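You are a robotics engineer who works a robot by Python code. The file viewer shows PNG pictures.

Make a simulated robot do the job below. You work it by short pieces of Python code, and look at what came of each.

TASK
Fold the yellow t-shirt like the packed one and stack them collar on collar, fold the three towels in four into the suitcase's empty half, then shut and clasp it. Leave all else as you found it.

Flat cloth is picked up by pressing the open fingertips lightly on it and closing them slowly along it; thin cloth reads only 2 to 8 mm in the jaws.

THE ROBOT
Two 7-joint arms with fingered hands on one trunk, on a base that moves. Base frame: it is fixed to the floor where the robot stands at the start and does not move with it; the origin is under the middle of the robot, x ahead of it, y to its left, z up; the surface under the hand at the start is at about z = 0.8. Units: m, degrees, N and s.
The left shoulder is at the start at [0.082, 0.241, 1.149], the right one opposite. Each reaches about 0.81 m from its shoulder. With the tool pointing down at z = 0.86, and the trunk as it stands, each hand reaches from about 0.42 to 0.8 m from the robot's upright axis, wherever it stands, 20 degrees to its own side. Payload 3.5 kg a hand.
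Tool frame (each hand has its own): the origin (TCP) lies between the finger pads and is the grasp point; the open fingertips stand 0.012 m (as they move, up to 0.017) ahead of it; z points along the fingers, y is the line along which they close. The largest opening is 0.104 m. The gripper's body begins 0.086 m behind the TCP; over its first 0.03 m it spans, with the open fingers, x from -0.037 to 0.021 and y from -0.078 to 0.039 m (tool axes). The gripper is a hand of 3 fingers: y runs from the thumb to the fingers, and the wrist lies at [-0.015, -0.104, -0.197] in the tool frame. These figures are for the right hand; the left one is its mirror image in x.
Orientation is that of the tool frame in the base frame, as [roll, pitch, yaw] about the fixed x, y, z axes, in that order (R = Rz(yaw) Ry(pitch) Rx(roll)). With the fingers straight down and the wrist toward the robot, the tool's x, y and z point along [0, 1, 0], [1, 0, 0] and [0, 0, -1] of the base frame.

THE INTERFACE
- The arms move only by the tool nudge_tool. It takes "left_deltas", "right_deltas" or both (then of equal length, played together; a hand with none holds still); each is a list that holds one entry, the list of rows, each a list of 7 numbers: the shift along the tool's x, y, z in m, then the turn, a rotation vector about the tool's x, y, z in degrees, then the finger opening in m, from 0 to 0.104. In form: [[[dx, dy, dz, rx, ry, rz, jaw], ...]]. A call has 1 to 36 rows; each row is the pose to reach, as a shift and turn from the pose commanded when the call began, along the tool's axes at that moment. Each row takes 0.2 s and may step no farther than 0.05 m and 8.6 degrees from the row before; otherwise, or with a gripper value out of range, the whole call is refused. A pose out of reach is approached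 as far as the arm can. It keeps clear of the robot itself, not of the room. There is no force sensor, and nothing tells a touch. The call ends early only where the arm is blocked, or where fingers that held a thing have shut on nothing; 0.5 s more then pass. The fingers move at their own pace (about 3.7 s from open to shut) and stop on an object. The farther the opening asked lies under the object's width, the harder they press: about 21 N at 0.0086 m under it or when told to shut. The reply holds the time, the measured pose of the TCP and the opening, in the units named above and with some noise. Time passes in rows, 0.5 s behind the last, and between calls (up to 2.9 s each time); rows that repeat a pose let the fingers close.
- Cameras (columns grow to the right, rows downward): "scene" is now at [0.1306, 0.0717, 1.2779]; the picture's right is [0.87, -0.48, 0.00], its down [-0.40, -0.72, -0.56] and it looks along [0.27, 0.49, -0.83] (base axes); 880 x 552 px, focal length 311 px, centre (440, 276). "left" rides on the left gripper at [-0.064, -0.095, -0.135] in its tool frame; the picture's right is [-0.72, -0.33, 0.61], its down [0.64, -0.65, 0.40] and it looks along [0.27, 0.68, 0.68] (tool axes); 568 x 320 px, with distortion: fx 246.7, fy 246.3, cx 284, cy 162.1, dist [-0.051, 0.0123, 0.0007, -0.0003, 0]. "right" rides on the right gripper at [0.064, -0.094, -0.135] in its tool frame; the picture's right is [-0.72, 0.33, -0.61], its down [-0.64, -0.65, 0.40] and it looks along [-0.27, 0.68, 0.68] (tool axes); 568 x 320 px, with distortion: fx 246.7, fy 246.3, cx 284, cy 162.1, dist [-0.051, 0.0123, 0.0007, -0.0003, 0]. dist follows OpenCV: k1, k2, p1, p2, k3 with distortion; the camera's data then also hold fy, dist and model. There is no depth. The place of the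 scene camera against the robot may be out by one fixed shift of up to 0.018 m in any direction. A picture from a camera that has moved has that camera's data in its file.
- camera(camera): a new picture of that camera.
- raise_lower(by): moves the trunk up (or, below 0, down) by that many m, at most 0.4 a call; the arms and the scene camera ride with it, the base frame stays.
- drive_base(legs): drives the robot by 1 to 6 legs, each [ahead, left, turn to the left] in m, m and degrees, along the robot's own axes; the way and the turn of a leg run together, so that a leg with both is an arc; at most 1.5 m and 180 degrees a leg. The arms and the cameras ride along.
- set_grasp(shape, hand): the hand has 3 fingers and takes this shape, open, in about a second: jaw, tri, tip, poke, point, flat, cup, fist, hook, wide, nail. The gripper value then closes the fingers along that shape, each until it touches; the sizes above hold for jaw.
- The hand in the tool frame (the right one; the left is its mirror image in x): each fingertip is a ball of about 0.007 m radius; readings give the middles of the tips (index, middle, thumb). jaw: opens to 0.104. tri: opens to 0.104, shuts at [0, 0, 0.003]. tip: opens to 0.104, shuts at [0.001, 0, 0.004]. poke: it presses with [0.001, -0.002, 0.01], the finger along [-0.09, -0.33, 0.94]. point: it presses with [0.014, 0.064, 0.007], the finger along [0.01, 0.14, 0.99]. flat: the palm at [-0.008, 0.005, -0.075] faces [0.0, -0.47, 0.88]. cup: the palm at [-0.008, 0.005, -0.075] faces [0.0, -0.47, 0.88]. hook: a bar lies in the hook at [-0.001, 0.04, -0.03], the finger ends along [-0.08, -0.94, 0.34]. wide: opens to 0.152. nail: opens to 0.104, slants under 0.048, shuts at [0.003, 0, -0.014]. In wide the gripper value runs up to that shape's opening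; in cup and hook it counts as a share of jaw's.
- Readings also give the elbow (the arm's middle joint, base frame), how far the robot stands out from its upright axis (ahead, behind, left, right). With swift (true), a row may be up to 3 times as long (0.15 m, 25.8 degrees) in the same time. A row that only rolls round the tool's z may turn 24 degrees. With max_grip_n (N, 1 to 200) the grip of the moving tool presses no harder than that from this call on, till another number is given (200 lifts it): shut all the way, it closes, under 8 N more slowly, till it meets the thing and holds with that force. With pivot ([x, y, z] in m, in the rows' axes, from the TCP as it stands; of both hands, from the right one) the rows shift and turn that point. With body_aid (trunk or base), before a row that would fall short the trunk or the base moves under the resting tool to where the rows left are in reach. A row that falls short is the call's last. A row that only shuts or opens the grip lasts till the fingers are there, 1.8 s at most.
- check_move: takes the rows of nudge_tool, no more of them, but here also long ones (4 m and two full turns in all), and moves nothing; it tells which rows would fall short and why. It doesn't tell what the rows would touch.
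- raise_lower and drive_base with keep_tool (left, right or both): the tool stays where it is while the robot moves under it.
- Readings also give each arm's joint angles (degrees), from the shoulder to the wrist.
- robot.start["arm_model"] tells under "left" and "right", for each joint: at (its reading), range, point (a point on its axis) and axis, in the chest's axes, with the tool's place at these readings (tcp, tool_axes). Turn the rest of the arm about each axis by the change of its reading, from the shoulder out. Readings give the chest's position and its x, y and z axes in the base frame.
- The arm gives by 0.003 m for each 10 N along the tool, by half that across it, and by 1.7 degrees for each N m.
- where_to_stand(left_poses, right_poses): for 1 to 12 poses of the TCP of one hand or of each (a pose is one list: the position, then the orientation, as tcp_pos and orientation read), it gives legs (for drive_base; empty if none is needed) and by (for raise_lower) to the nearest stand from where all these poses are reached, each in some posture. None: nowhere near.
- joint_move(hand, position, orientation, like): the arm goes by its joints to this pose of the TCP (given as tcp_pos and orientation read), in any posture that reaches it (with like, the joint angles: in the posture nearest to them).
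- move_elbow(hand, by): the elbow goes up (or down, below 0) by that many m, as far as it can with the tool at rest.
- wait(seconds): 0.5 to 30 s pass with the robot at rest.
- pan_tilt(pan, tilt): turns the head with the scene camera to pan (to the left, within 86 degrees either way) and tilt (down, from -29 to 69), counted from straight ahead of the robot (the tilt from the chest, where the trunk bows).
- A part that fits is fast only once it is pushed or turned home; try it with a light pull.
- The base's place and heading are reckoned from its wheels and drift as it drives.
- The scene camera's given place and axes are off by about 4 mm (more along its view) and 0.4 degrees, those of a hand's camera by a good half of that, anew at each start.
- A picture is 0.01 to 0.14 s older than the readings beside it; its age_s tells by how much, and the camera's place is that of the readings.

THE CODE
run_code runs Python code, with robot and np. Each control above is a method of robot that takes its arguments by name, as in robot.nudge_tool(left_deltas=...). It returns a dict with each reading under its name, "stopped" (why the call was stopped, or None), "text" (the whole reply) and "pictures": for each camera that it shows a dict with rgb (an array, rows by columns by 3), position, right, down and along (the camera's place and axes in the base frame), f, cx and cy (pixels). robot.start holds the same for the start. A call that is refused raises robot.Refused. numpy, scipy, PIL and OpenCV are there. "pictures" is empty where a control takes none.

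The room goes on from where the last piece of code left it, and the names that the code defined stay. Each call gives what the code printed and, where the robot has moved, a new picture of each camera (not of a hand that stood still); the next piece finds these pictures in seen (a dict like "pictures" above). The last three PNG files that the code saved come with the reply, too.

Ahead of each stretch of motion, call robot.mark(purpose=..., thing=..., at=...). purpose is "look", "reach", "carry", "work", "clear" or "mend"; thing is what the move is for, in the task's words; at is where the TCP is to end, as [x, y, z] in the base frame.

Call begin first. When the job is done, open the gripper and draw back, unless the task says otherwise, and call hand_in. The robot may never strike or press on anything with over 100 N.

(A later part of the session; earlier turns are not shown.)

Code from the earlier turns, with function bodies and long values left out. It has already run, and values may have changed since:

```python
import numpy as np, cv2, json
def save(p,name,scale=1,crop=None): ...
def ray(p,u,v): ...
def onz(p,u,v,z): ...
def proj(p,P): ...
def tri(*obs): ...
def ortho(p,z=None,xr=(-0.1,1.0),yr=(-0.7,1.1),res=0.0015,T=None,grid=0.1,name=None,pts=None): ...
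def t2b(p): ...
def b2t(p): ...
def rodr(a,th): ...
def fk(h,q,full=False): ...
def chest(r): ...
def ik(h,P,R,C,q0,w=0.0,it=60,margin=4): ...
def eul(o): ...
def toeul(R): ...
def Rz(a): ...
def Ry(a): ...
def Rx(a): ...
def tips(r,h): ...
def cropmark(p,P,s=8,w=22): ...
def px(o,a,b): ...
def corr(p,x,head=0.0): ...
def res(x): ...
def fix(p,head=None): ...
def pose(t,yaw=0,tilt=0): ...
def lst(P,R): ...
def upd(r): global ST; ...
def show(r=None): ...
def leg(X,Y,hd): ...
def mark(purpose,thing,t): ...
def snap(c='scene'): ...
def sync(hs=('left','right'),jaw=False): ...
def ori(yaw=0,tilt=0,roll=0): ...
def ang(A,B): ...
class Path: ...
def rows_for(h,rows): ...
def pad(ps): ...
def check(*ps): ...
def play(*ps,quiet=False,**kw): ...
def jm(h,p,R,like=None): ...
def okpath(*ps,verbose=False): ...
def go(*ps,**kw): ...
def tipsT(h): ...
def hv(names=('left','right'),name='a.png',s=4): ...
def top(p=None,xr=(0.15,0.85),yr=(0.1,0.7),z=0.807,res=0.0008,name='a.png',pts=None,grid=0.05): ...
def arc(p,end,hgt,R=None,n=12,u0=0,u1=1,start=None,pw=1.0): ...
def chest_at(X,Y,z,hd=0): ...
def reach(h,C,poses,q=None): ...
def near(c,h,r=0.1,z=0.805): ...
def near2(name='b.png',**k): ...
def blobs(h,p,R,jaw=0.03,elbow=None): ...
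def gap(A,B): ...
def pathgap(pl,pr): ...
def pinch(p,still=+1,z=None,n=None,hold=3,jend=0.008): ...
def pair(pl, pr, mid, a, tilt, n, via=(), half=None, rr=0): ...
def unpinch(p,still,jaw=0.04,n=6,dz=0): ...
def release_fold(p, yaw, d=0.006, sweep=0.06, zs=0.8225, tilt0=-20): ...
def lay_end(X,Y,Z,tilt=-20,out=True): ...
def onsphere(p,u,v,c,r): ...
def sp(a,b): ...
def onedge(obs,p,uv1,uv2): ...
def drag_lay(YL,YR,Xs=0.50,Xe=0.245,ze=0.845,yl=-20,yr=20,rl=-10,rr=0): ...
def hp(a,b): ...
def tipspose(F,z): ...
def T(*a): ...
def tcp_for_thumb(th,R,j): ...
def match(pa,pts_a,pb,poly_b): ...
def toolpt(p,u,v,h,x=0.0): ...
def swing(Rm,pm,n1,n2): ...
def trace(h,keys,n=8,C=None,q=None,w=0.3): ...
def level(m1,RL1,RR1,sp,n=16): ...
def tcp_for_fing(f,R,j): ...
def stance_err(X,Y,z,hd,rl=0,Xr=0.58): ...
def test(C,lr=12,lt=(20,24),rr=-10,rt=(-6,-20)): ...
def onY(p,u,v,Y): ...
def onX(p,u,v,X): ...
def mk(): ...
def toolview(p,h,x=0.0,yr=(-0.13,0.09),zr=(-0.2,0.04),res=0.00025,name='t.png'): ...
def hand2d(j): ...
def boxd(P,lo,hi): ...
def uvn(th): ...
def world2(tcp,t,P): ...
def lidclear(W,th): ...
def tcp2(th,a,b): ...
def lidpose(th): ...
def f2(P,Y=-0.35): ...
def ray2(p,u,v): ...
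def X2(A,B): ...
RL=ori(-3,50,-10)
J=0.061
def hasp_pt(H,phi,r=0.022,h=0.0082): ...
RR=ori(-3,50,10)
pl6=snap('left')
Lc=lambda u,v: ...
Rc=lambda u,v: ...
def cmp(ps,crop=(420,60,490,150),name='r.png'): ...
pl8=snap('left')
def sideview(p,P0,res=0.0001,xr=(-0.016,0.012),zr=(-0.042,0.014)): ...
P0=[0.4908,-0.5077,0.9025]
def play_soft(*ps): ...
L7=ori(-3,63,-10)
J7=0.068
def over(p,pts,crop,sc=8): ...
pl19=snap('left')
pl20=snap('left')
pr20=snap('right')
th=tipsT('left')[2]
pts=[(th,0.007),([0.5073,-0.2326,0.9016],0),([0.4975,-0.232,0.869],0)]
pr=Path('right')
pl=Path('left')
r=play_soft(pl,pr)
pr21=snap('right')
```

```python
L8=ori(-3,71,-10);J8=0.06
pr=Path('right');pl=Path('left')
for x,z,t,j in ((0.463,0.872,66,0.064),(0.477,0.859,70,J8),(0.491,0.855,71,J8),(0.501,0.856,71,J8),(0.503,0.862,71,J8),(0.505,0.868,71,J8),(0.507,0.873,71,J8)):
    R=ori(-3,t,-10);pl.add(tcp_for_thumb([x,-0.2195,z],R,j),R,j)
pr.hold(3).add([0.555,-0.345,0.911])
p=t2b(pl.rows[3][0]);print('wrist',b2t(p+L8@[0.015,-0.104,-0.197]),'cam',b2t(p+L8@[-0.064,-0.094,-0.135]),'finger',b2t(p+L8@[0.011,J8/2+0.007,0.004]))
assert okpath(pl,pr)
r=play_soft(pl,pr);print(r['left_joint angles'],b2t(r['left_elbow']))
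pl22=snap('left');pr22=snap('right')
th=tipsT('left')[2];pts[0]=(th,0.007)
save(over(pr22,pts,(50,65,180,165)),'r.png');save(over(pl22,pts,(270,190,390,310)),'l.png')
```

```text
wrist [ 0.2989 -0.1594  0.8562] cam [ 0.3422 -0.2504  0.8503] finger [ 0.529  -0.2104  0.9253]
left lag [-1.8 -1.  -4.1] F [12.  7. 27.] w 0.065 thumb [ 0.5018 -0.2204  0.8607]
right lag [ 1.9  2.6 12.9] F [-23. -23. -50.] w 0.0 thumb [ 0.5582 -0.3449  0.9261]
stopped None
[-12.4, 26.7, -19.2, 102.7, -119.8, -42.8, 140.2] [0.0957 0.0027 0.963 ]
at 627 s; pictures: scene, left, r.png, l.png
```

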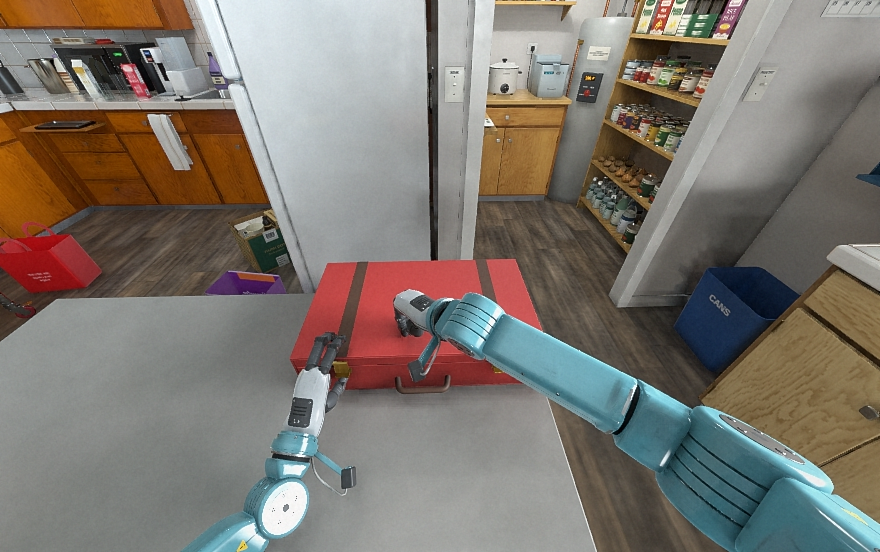

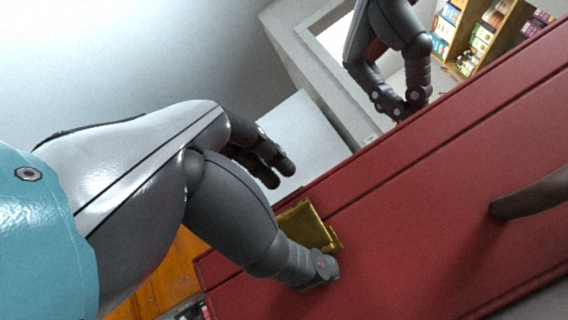

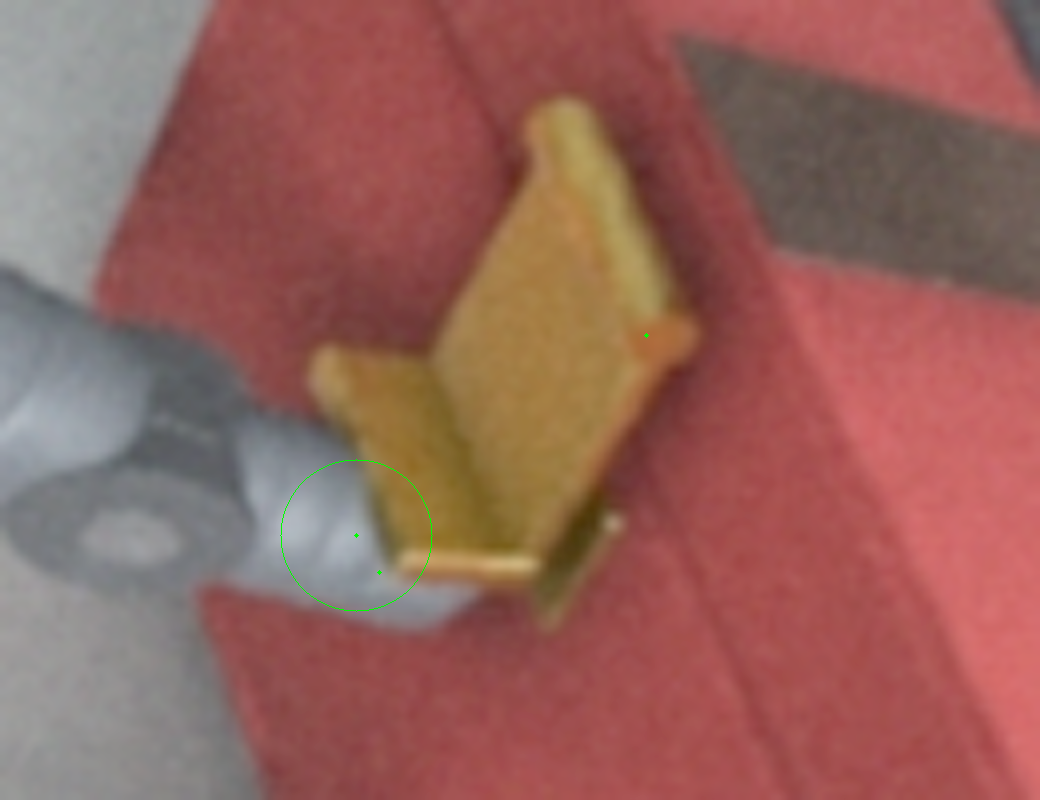

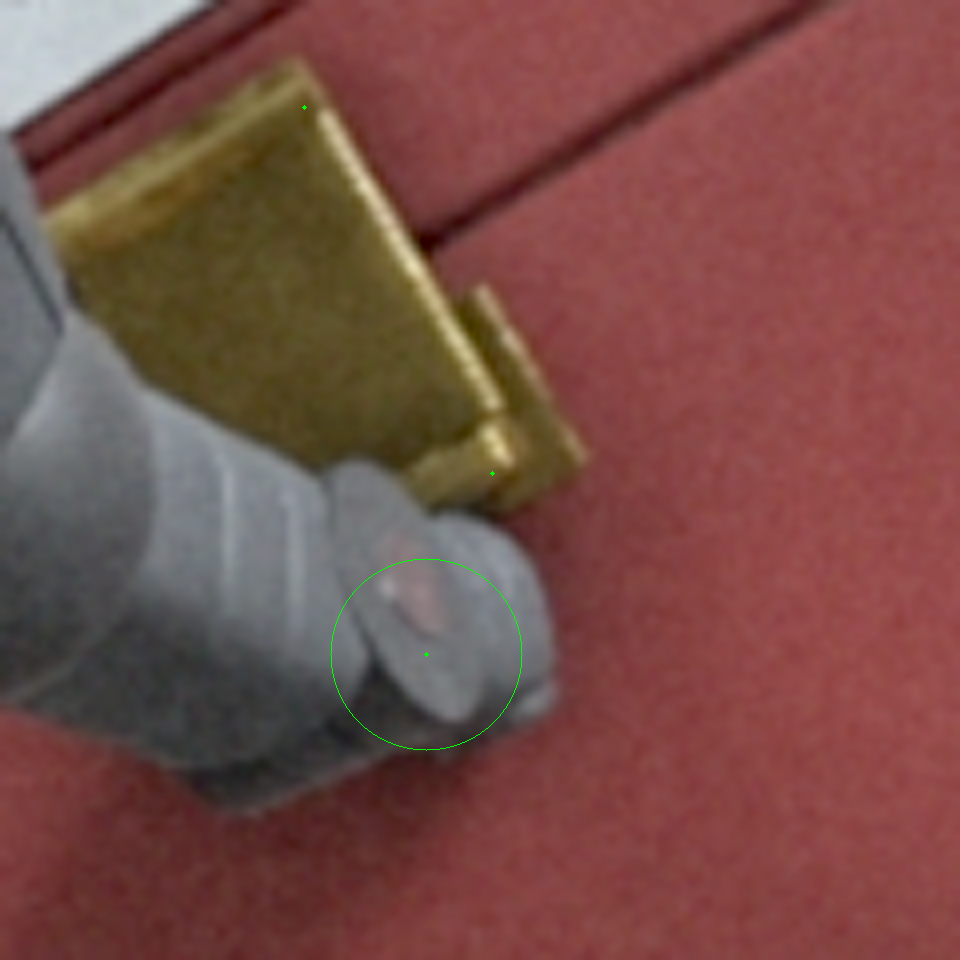

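```python
pl=Path('left');pr=Path('right')
for x,z in ((0.503,0.874),(0.499,0.875),(0.495,0.876),(0.490,0.877),(0.484,0.878),(0.475,0.879),(0.463,0.882),(0.453,0.887)): pl.add(tcp_for_thumb([x,-0.2195,z],L8,J8))
pr.hold(6).add([0.555,-0.345,0.914])
r=play_soft(pl,pr)
pr23=snap('right');save(pr23,'r.png',6,crop=(0,40,190,180))
```

```text
left lag [ 0.2 -1.3  0.7] F [-1.  9. -5.] w 0.0554 thumb [ 0.4543 -0.2209  0.891 ]
right lag [ 1.4  2.  10.3] F [-18. -18. -40.] w 0.0 thumb [ 0.5564 -0.3454  0.9251]
stopped None
at 629 s; pictures: scene, left, r.png
```

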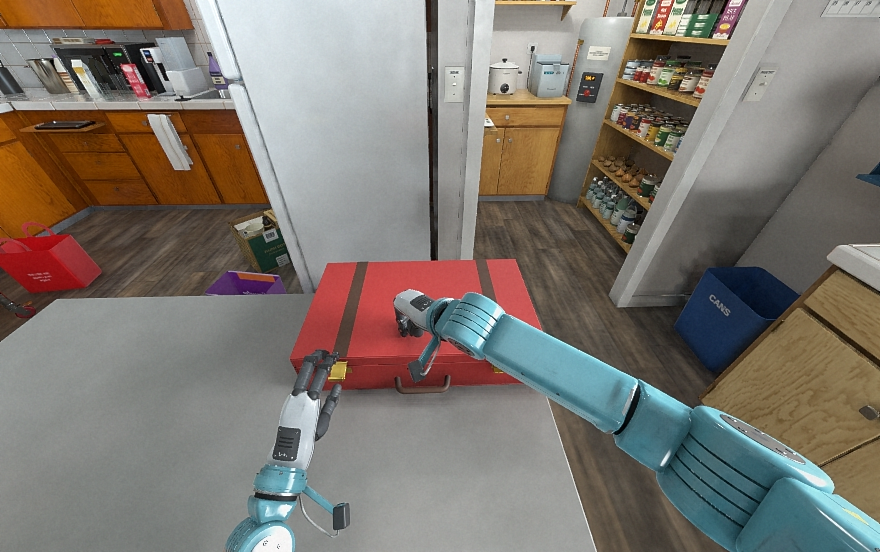

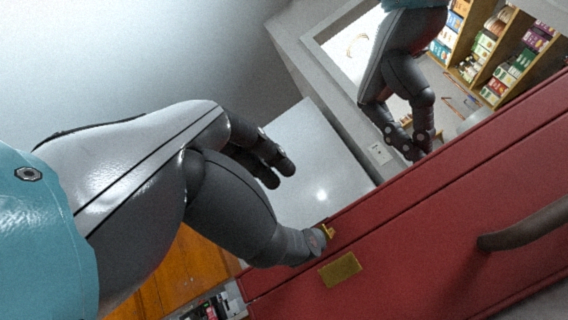

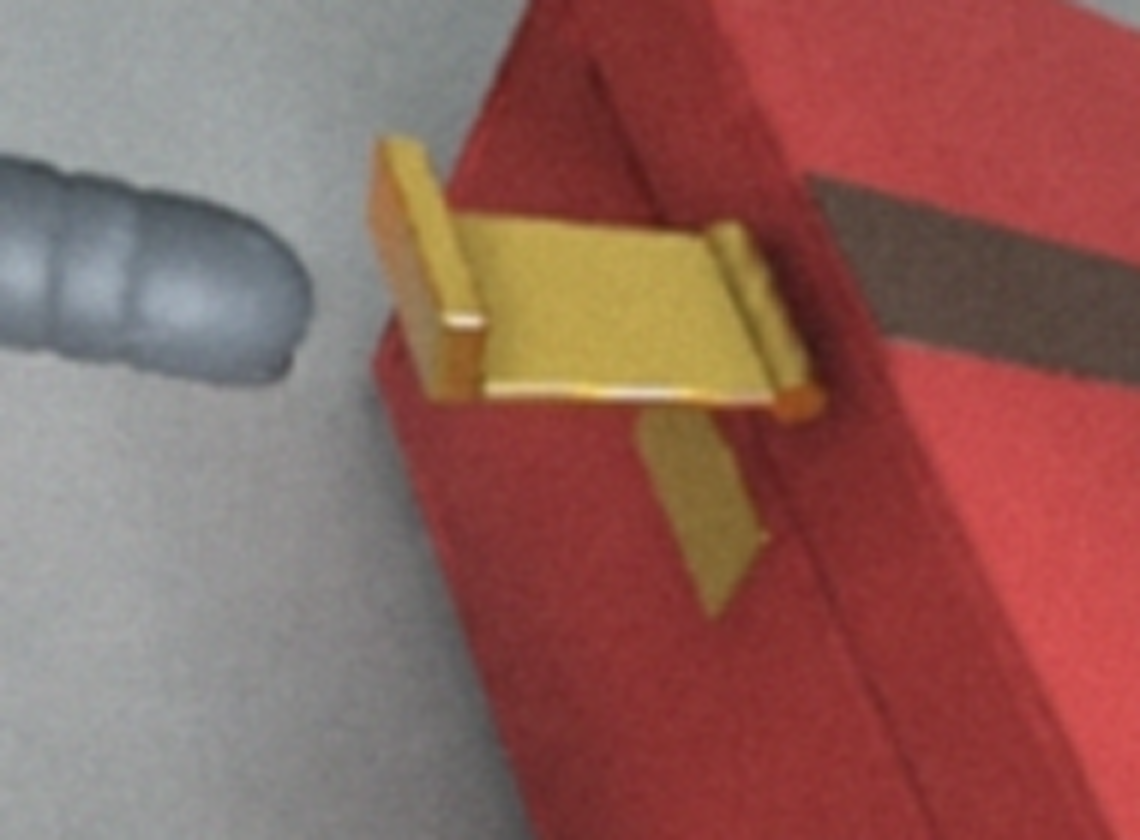

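```python
pl=Path('left')
for x,z,t in ((0.452,0.90,67),(0.455,0.916,61),(0.467,0.925,55),(0.481,0.921,50)):
    R=ori(-3,t,-10);pl.add(tcp_for_thumb([x,-0.2195,z],R,J),R,J)
HLf=[0.5082,-0.2195,0.902]
pl.add(tcp_for_thumb(hasp_pt(HLf,80,h=0.012),RL,J))
for phi in (76,64,52,40,29,19,10,3): pl.add(tcp_for_thumb(hasp_pt(HLf,phi),RL,J))
b=tcp_for_thumb(hasp_pt(HLf,0,h=0.006),RL,J)
for k in (0,0.5,1): pl.add(b+k*np.array([0.0078,-0.0004,-0.0021]))
mark('work','left clasp of the suitcase',pl.last[0])
r=play_soft(pl)
pr24=snap('right');cmp([pr20,pr22,pr24],crop=(85,65,155,155))
```

```text
left lag [-8.1 -0.5  4. ] F [33. 10. -9.] w 0.063 thumb [ 0.5006 -0.2203  0.8797]
stopped None
at 633 s; pictures: scene, left, r.png
```

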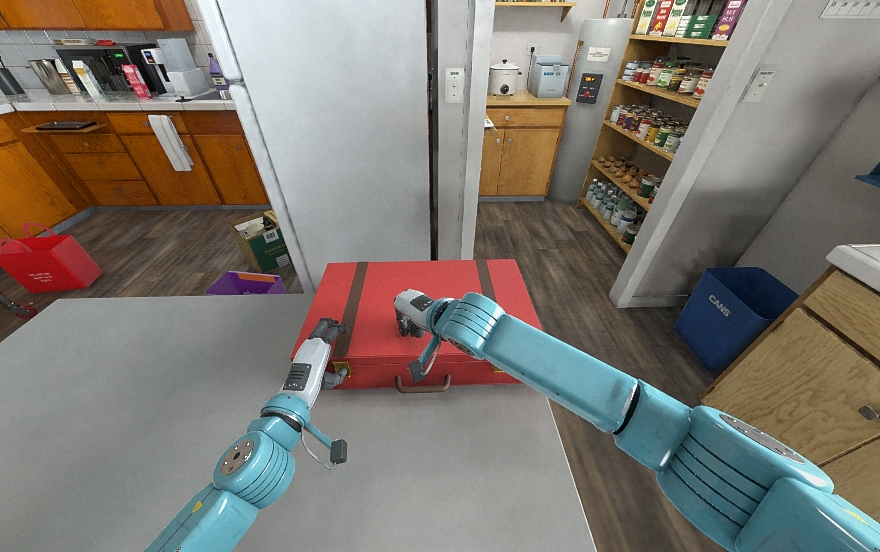

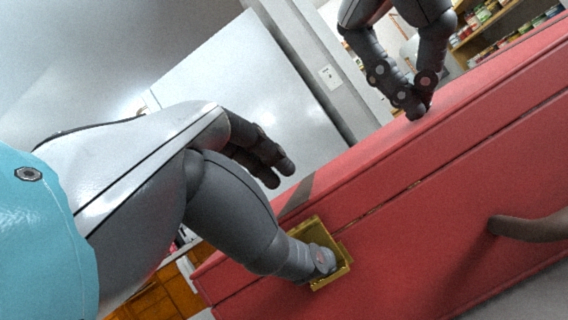

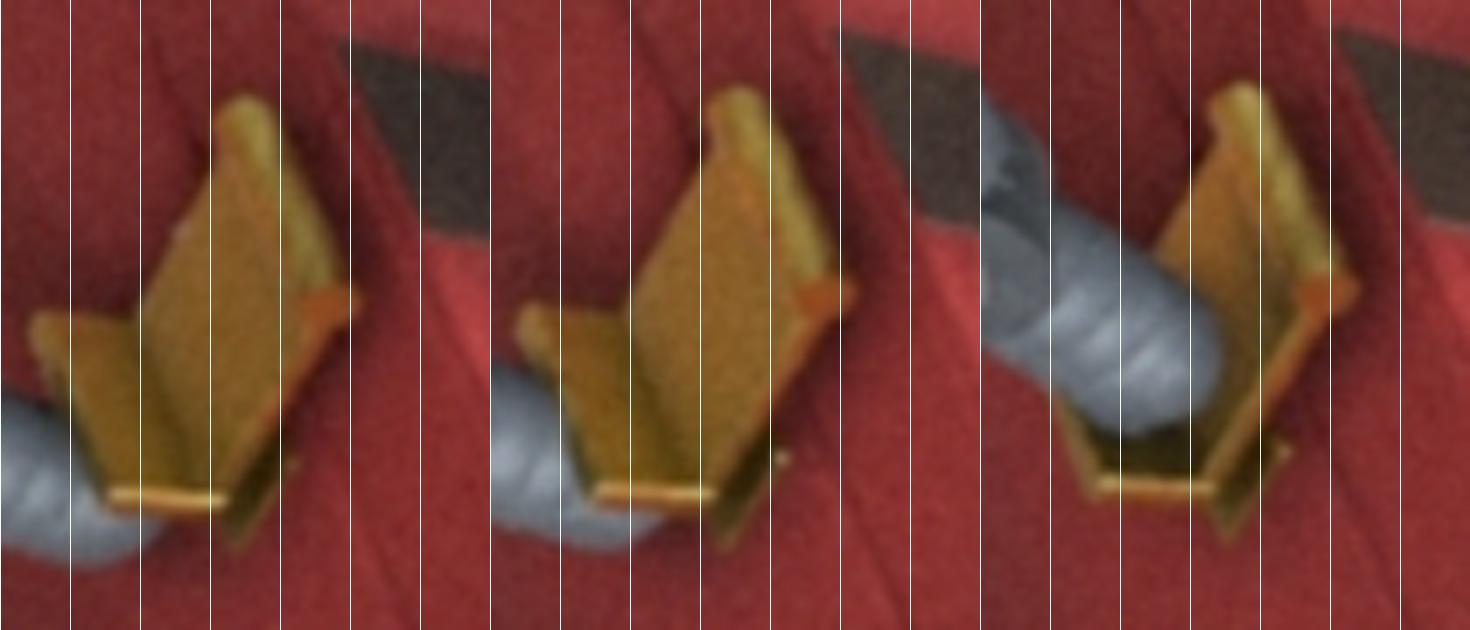

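```python
pl=Path('left');pr=Path('right')
for x,z in ((0.498,0.881),(0.487,0.886),(0.479,0.90)): pl.add(tcp_for_thumb([x,-0.2195,z],RL,J))
pl.to([0.43,-0.17,1.03],ori(-20,35,-10),0.1,n=14,via=[[0.48,-0.21,0.975]])
pr.hold(1).add([0.555,-0.345,0.922]).add([0.555,-0.345,0.94])
pr.to([0.43,-0.52,1.03],ori(20,25,5),0.1,n=14,via=[[0.53,-0.385,0.99]])
print(pathgap(pl,pr))
mark('clear','suitcase',pr.last[0])
r=go(pl,pr)
r=upd(robot.wait(seconds=1.0));show()
psf=snap('scene');save(psf,'s.png',4,crop=(270,240,570,410));plf=snap('left');prf=snap('right');save(plf,'l.png',2);save(prf,'r.png',2)
```

```text
(0.088, 0)
17 rows: left hand would fall short: row 11, 12, 13, 14, 15, 16, 17 (row 11: joint 4 at its end (1 is at the shoulder); short by 0.01 m and 2.0 degrees; the last pose is in reach with the trunk moved by 0.1 m; with body_aid the robot looks for a place from which the rows are in reach)
Traceback (most recent call last):
  File "code250", line 8, in <module>
    r=go(pl,pr)
  File "code16", line 10, in go
    if not okpath(*ps): raise RuntimeError('not played')
                        ^^^^^^^^^^^^^^^^^^^^^^^^^^^^^^^^
RuntimeError: not played
at 633 s; pictures: scene
```

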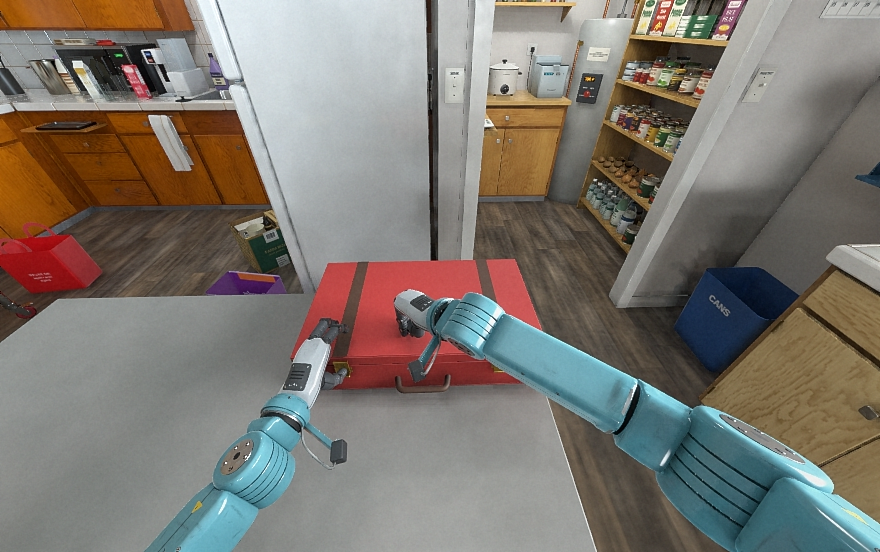

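```python
pl=Path('left');pr=Path('right')
for x,z in ((0.498,0.881),(0.487,0.886),(0.481,0.90)): pl.add(tcp_for_thumb([x,-0.2195,z],RL,J))
pl.to([0.50,-0.03,1.02],ori(0,25,-10),0.1,n=14,via=[[0.503,-0.19,0.975]])
pr.hold(1).add([0.555,-0.345,0.922]).add([0.555,-0.345,0.94])
pr.to([0.43,-0.55,1.03],ori(20,25,5),0.1,n=14,via=[[0.53,-0.385,0.99]])
print(pathgap(pl,pr))
mark('clear','suitcase',pr.last[0])
r=go(pl,pr)
show()
psf=snap('scene');save(psf,'s.png',4,crop=(270,240,570,410));plf=snap('left');prf=snap('right');save(prf,'r.png',2)
```

```text
(0.088, 0)
["left joints allow a turn about the tool's z of: [20.0, -110.0]", "right joints allow a turn about the tool's z of: [70.0, -220.0]"]
left at [ 0.4989 -0.0308  1.0198] lag [-1.0868 -0.8127 -0.2   ] rot 0.5 w 0.0957 q [-51.3, 54.3, 51.2, 136.4, 35.2, -40.0, 49.2] 
   tips [[0.5504, -0.0367, 1.0417], [0.5525, -0.0198, 1.0391], [0.4483, -0.0316, 0.9934]]
right at [ 0.4293 -0.5495  1.0298] lag [-0.6666  0.4983 -0.2   ] rot 0.4 w 0.0968 q [56.3, 47.4, -59.2, 128.3, 35.1, -51.5, 42.4] 
   tips [[0.477, -0.5254, 1.0508], [0.4837, -0.54, 1.0491], [0.3809, -0.5672, 1.0033]]
left t [ 0.4989 -0.0308  1.0198] o [154.4, 9.3, 109.1] w 0.0957 q [-51.3, 54.3, 51.2, 136.4, 35.2, -40.0, 49.2]
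right t [ 0.4293 -0.5495  1.0298] o [154.9, -4.4, 135.6] w 0.0968 q [56.3, 47.4, -59.2, 128.3, 35.1, -51.5, 42.4]
t= 637.9 base [-0.0092 -0.3498] 6.4 chest [ 0.03   -0.3616  1.2333] pitch 6.1 [-0.327, 0.427] [0.54, 0.24, 0.57, 0.52]
at 638 s; pictures: scene, right, left, s.png, r.png
```

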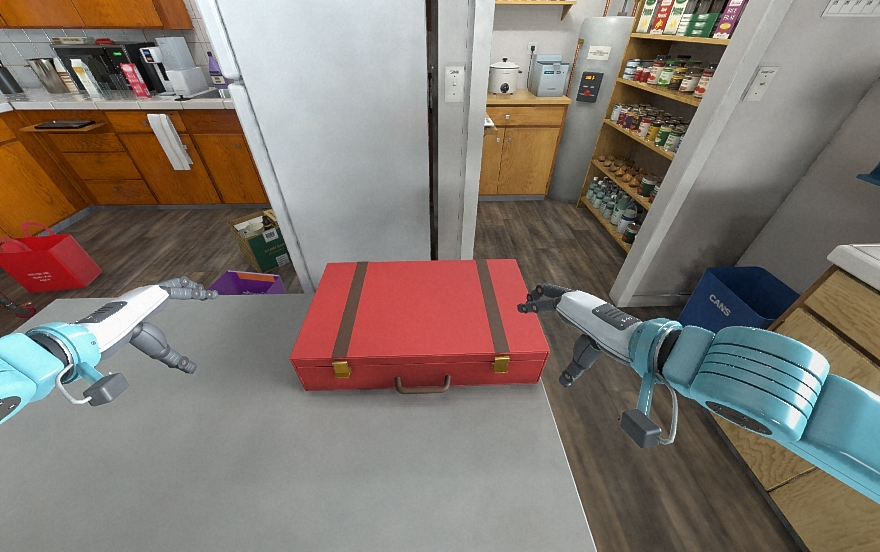

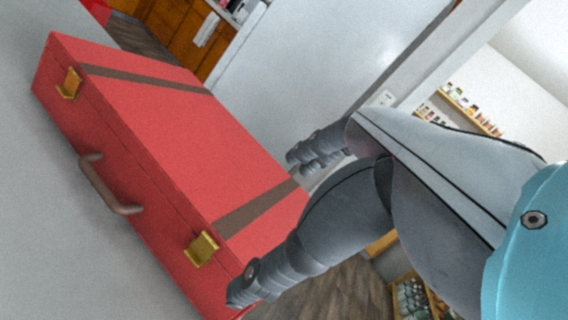

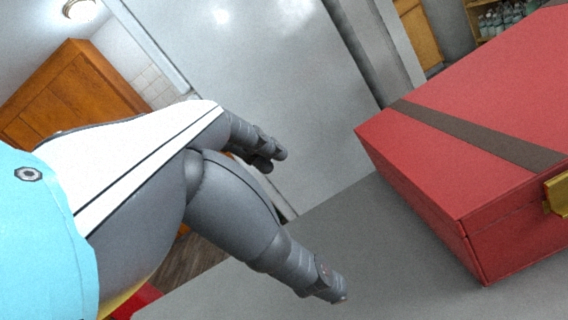

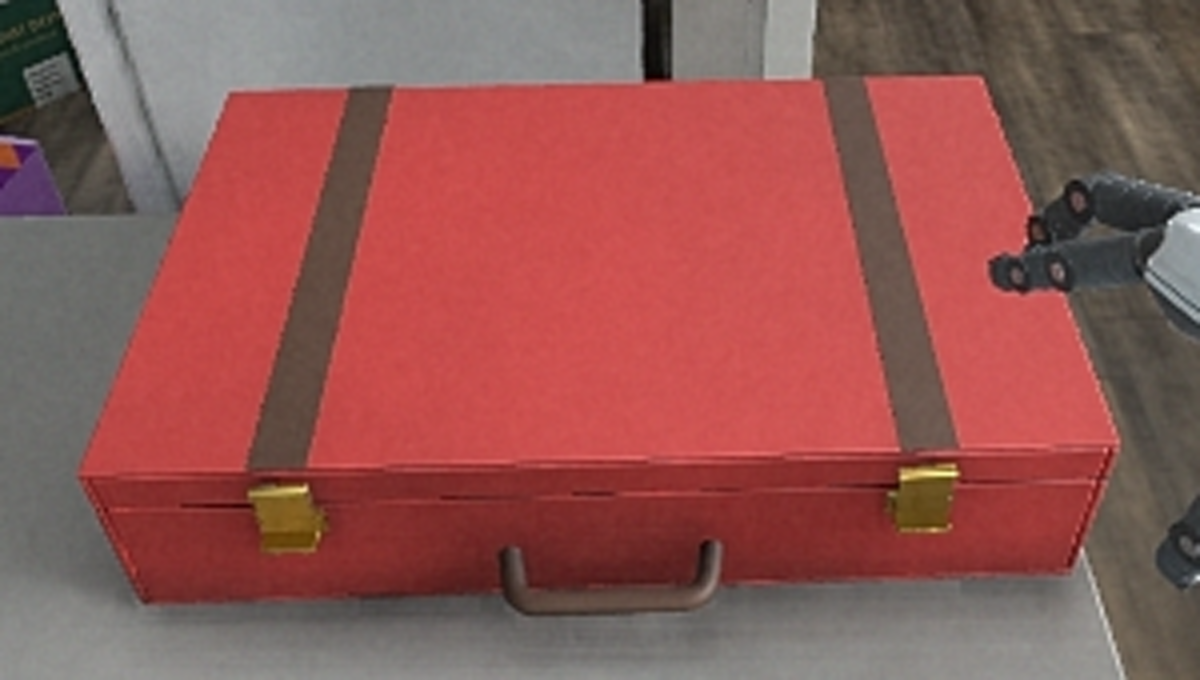

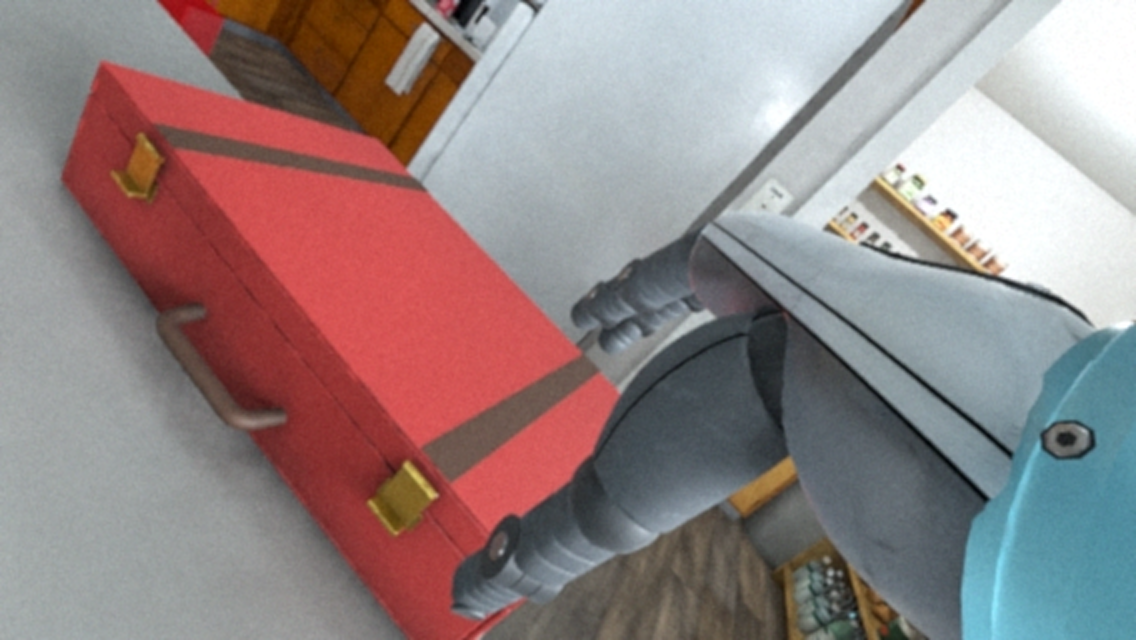

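```python
a=sideview(prf,[0.5085,-0.2326,0.9016]);b_=sideview(prf,[0.4925,-0.5075,0.9025]);c=sideview(plf,[0.5098,-0.2066,0.9025])
save(np.hstack([a,b_,c]),'l.png');save(prf,'r.png',10,crop=(175,220,235,280));save(psf,'s.png',12,crop=(480,345,525,385))
```

```text
at 638 s; pictures: l.png, r.png, s.png
```

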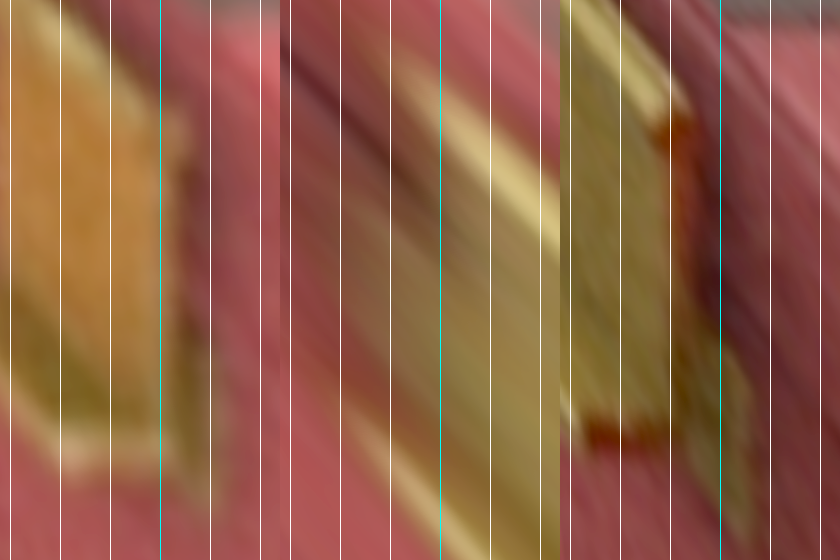

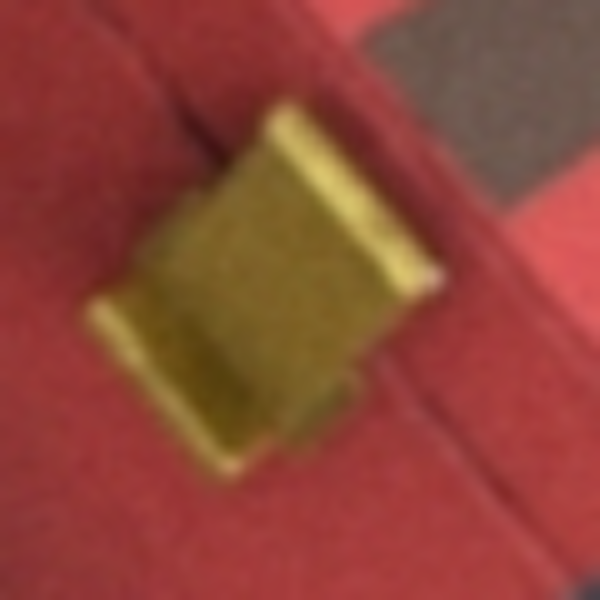

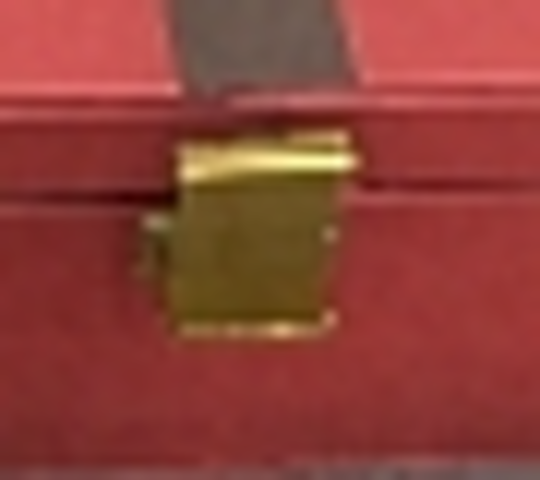

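```python
B=[b2t(onz(prf,u,v,0.904)) for u,v in ((203,231.2),(217.3,247.5))]
Tb=[b2t(onz(prf,u,v,0.904-0.0325)) for u,v in ((184.3,250.5),(197.7,266.3))]
print(B,Tb,[ (t-b_).round(4) for t,b_ in zip(Tb,B)])
# same check in the scene picture, against the earlier picture with this hasp known to be at its stop
print(T((prf,203,231.2),(psf,480+182/12-0.46,345+160/12-0.46)),T((prf,184.3,250.5),(psf,480+178/12-0.46,345+330/12-0.46)))
print(T((prf,217.3,247.5),(psf,480+352/12-0.46,345+158/12-0.46)),T((prf,197.7,266.3),(psf,480+332/12-0.46,345+326/12-0.46)))
im=np.hstack([sideview(p,P) for p,P in ((pl6,P0),(pl8,P0),(pl19,np.array(P0)+[0.0008,0,0.001]))]);save(im,'l.png')
```

```text
[array([ 0.4951, -0.5079,  0.904 ]), array([ 0.4947, -0.533 ,  0.904 ])] [array([ 0.4864, -0.508 ,  0.8715]), array([ 0.4859, -0.5323,  0.8715])] [array([-0.0087, -0.0001, -0.0325]), array([-0.0088,  0.0007, -0.0325])]
(array([ 0.4959, -0.5067,  0.9011]), ([0.0016734451290435675, 0.0016734451290434603],)) (array([ 0.4858, -0.5072,  0.87  ]), ([0.0015426901496363124, 0.0015426901496362947],))
(array([ 0.4917, -0.5322,  0.9048]), ([0.0017422739337077694, 0.0017422739337076736],)) (array([ 0.4838, -0.5316,  0.8716]), ([0.0017433526331593213, 0.0017433526331591368],))
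at 638 s; pictures: l.png
```

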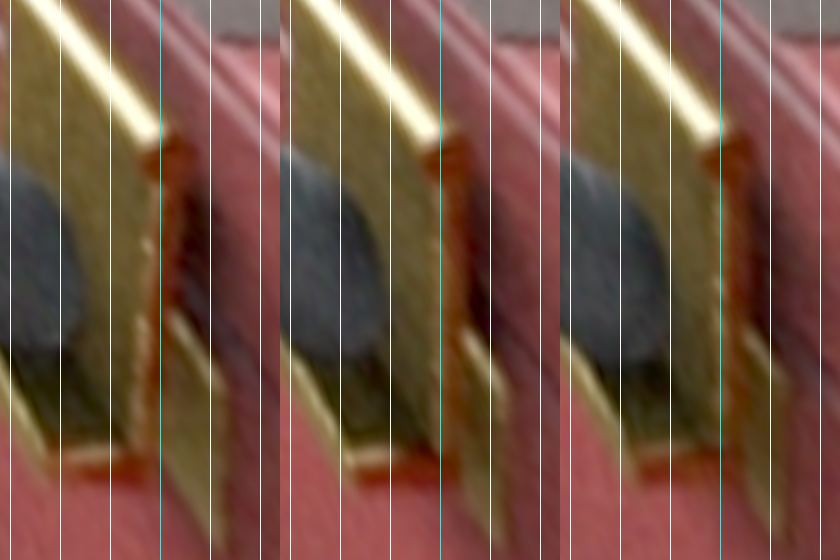

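Request:
hand_in()

```text
Handed in.
```

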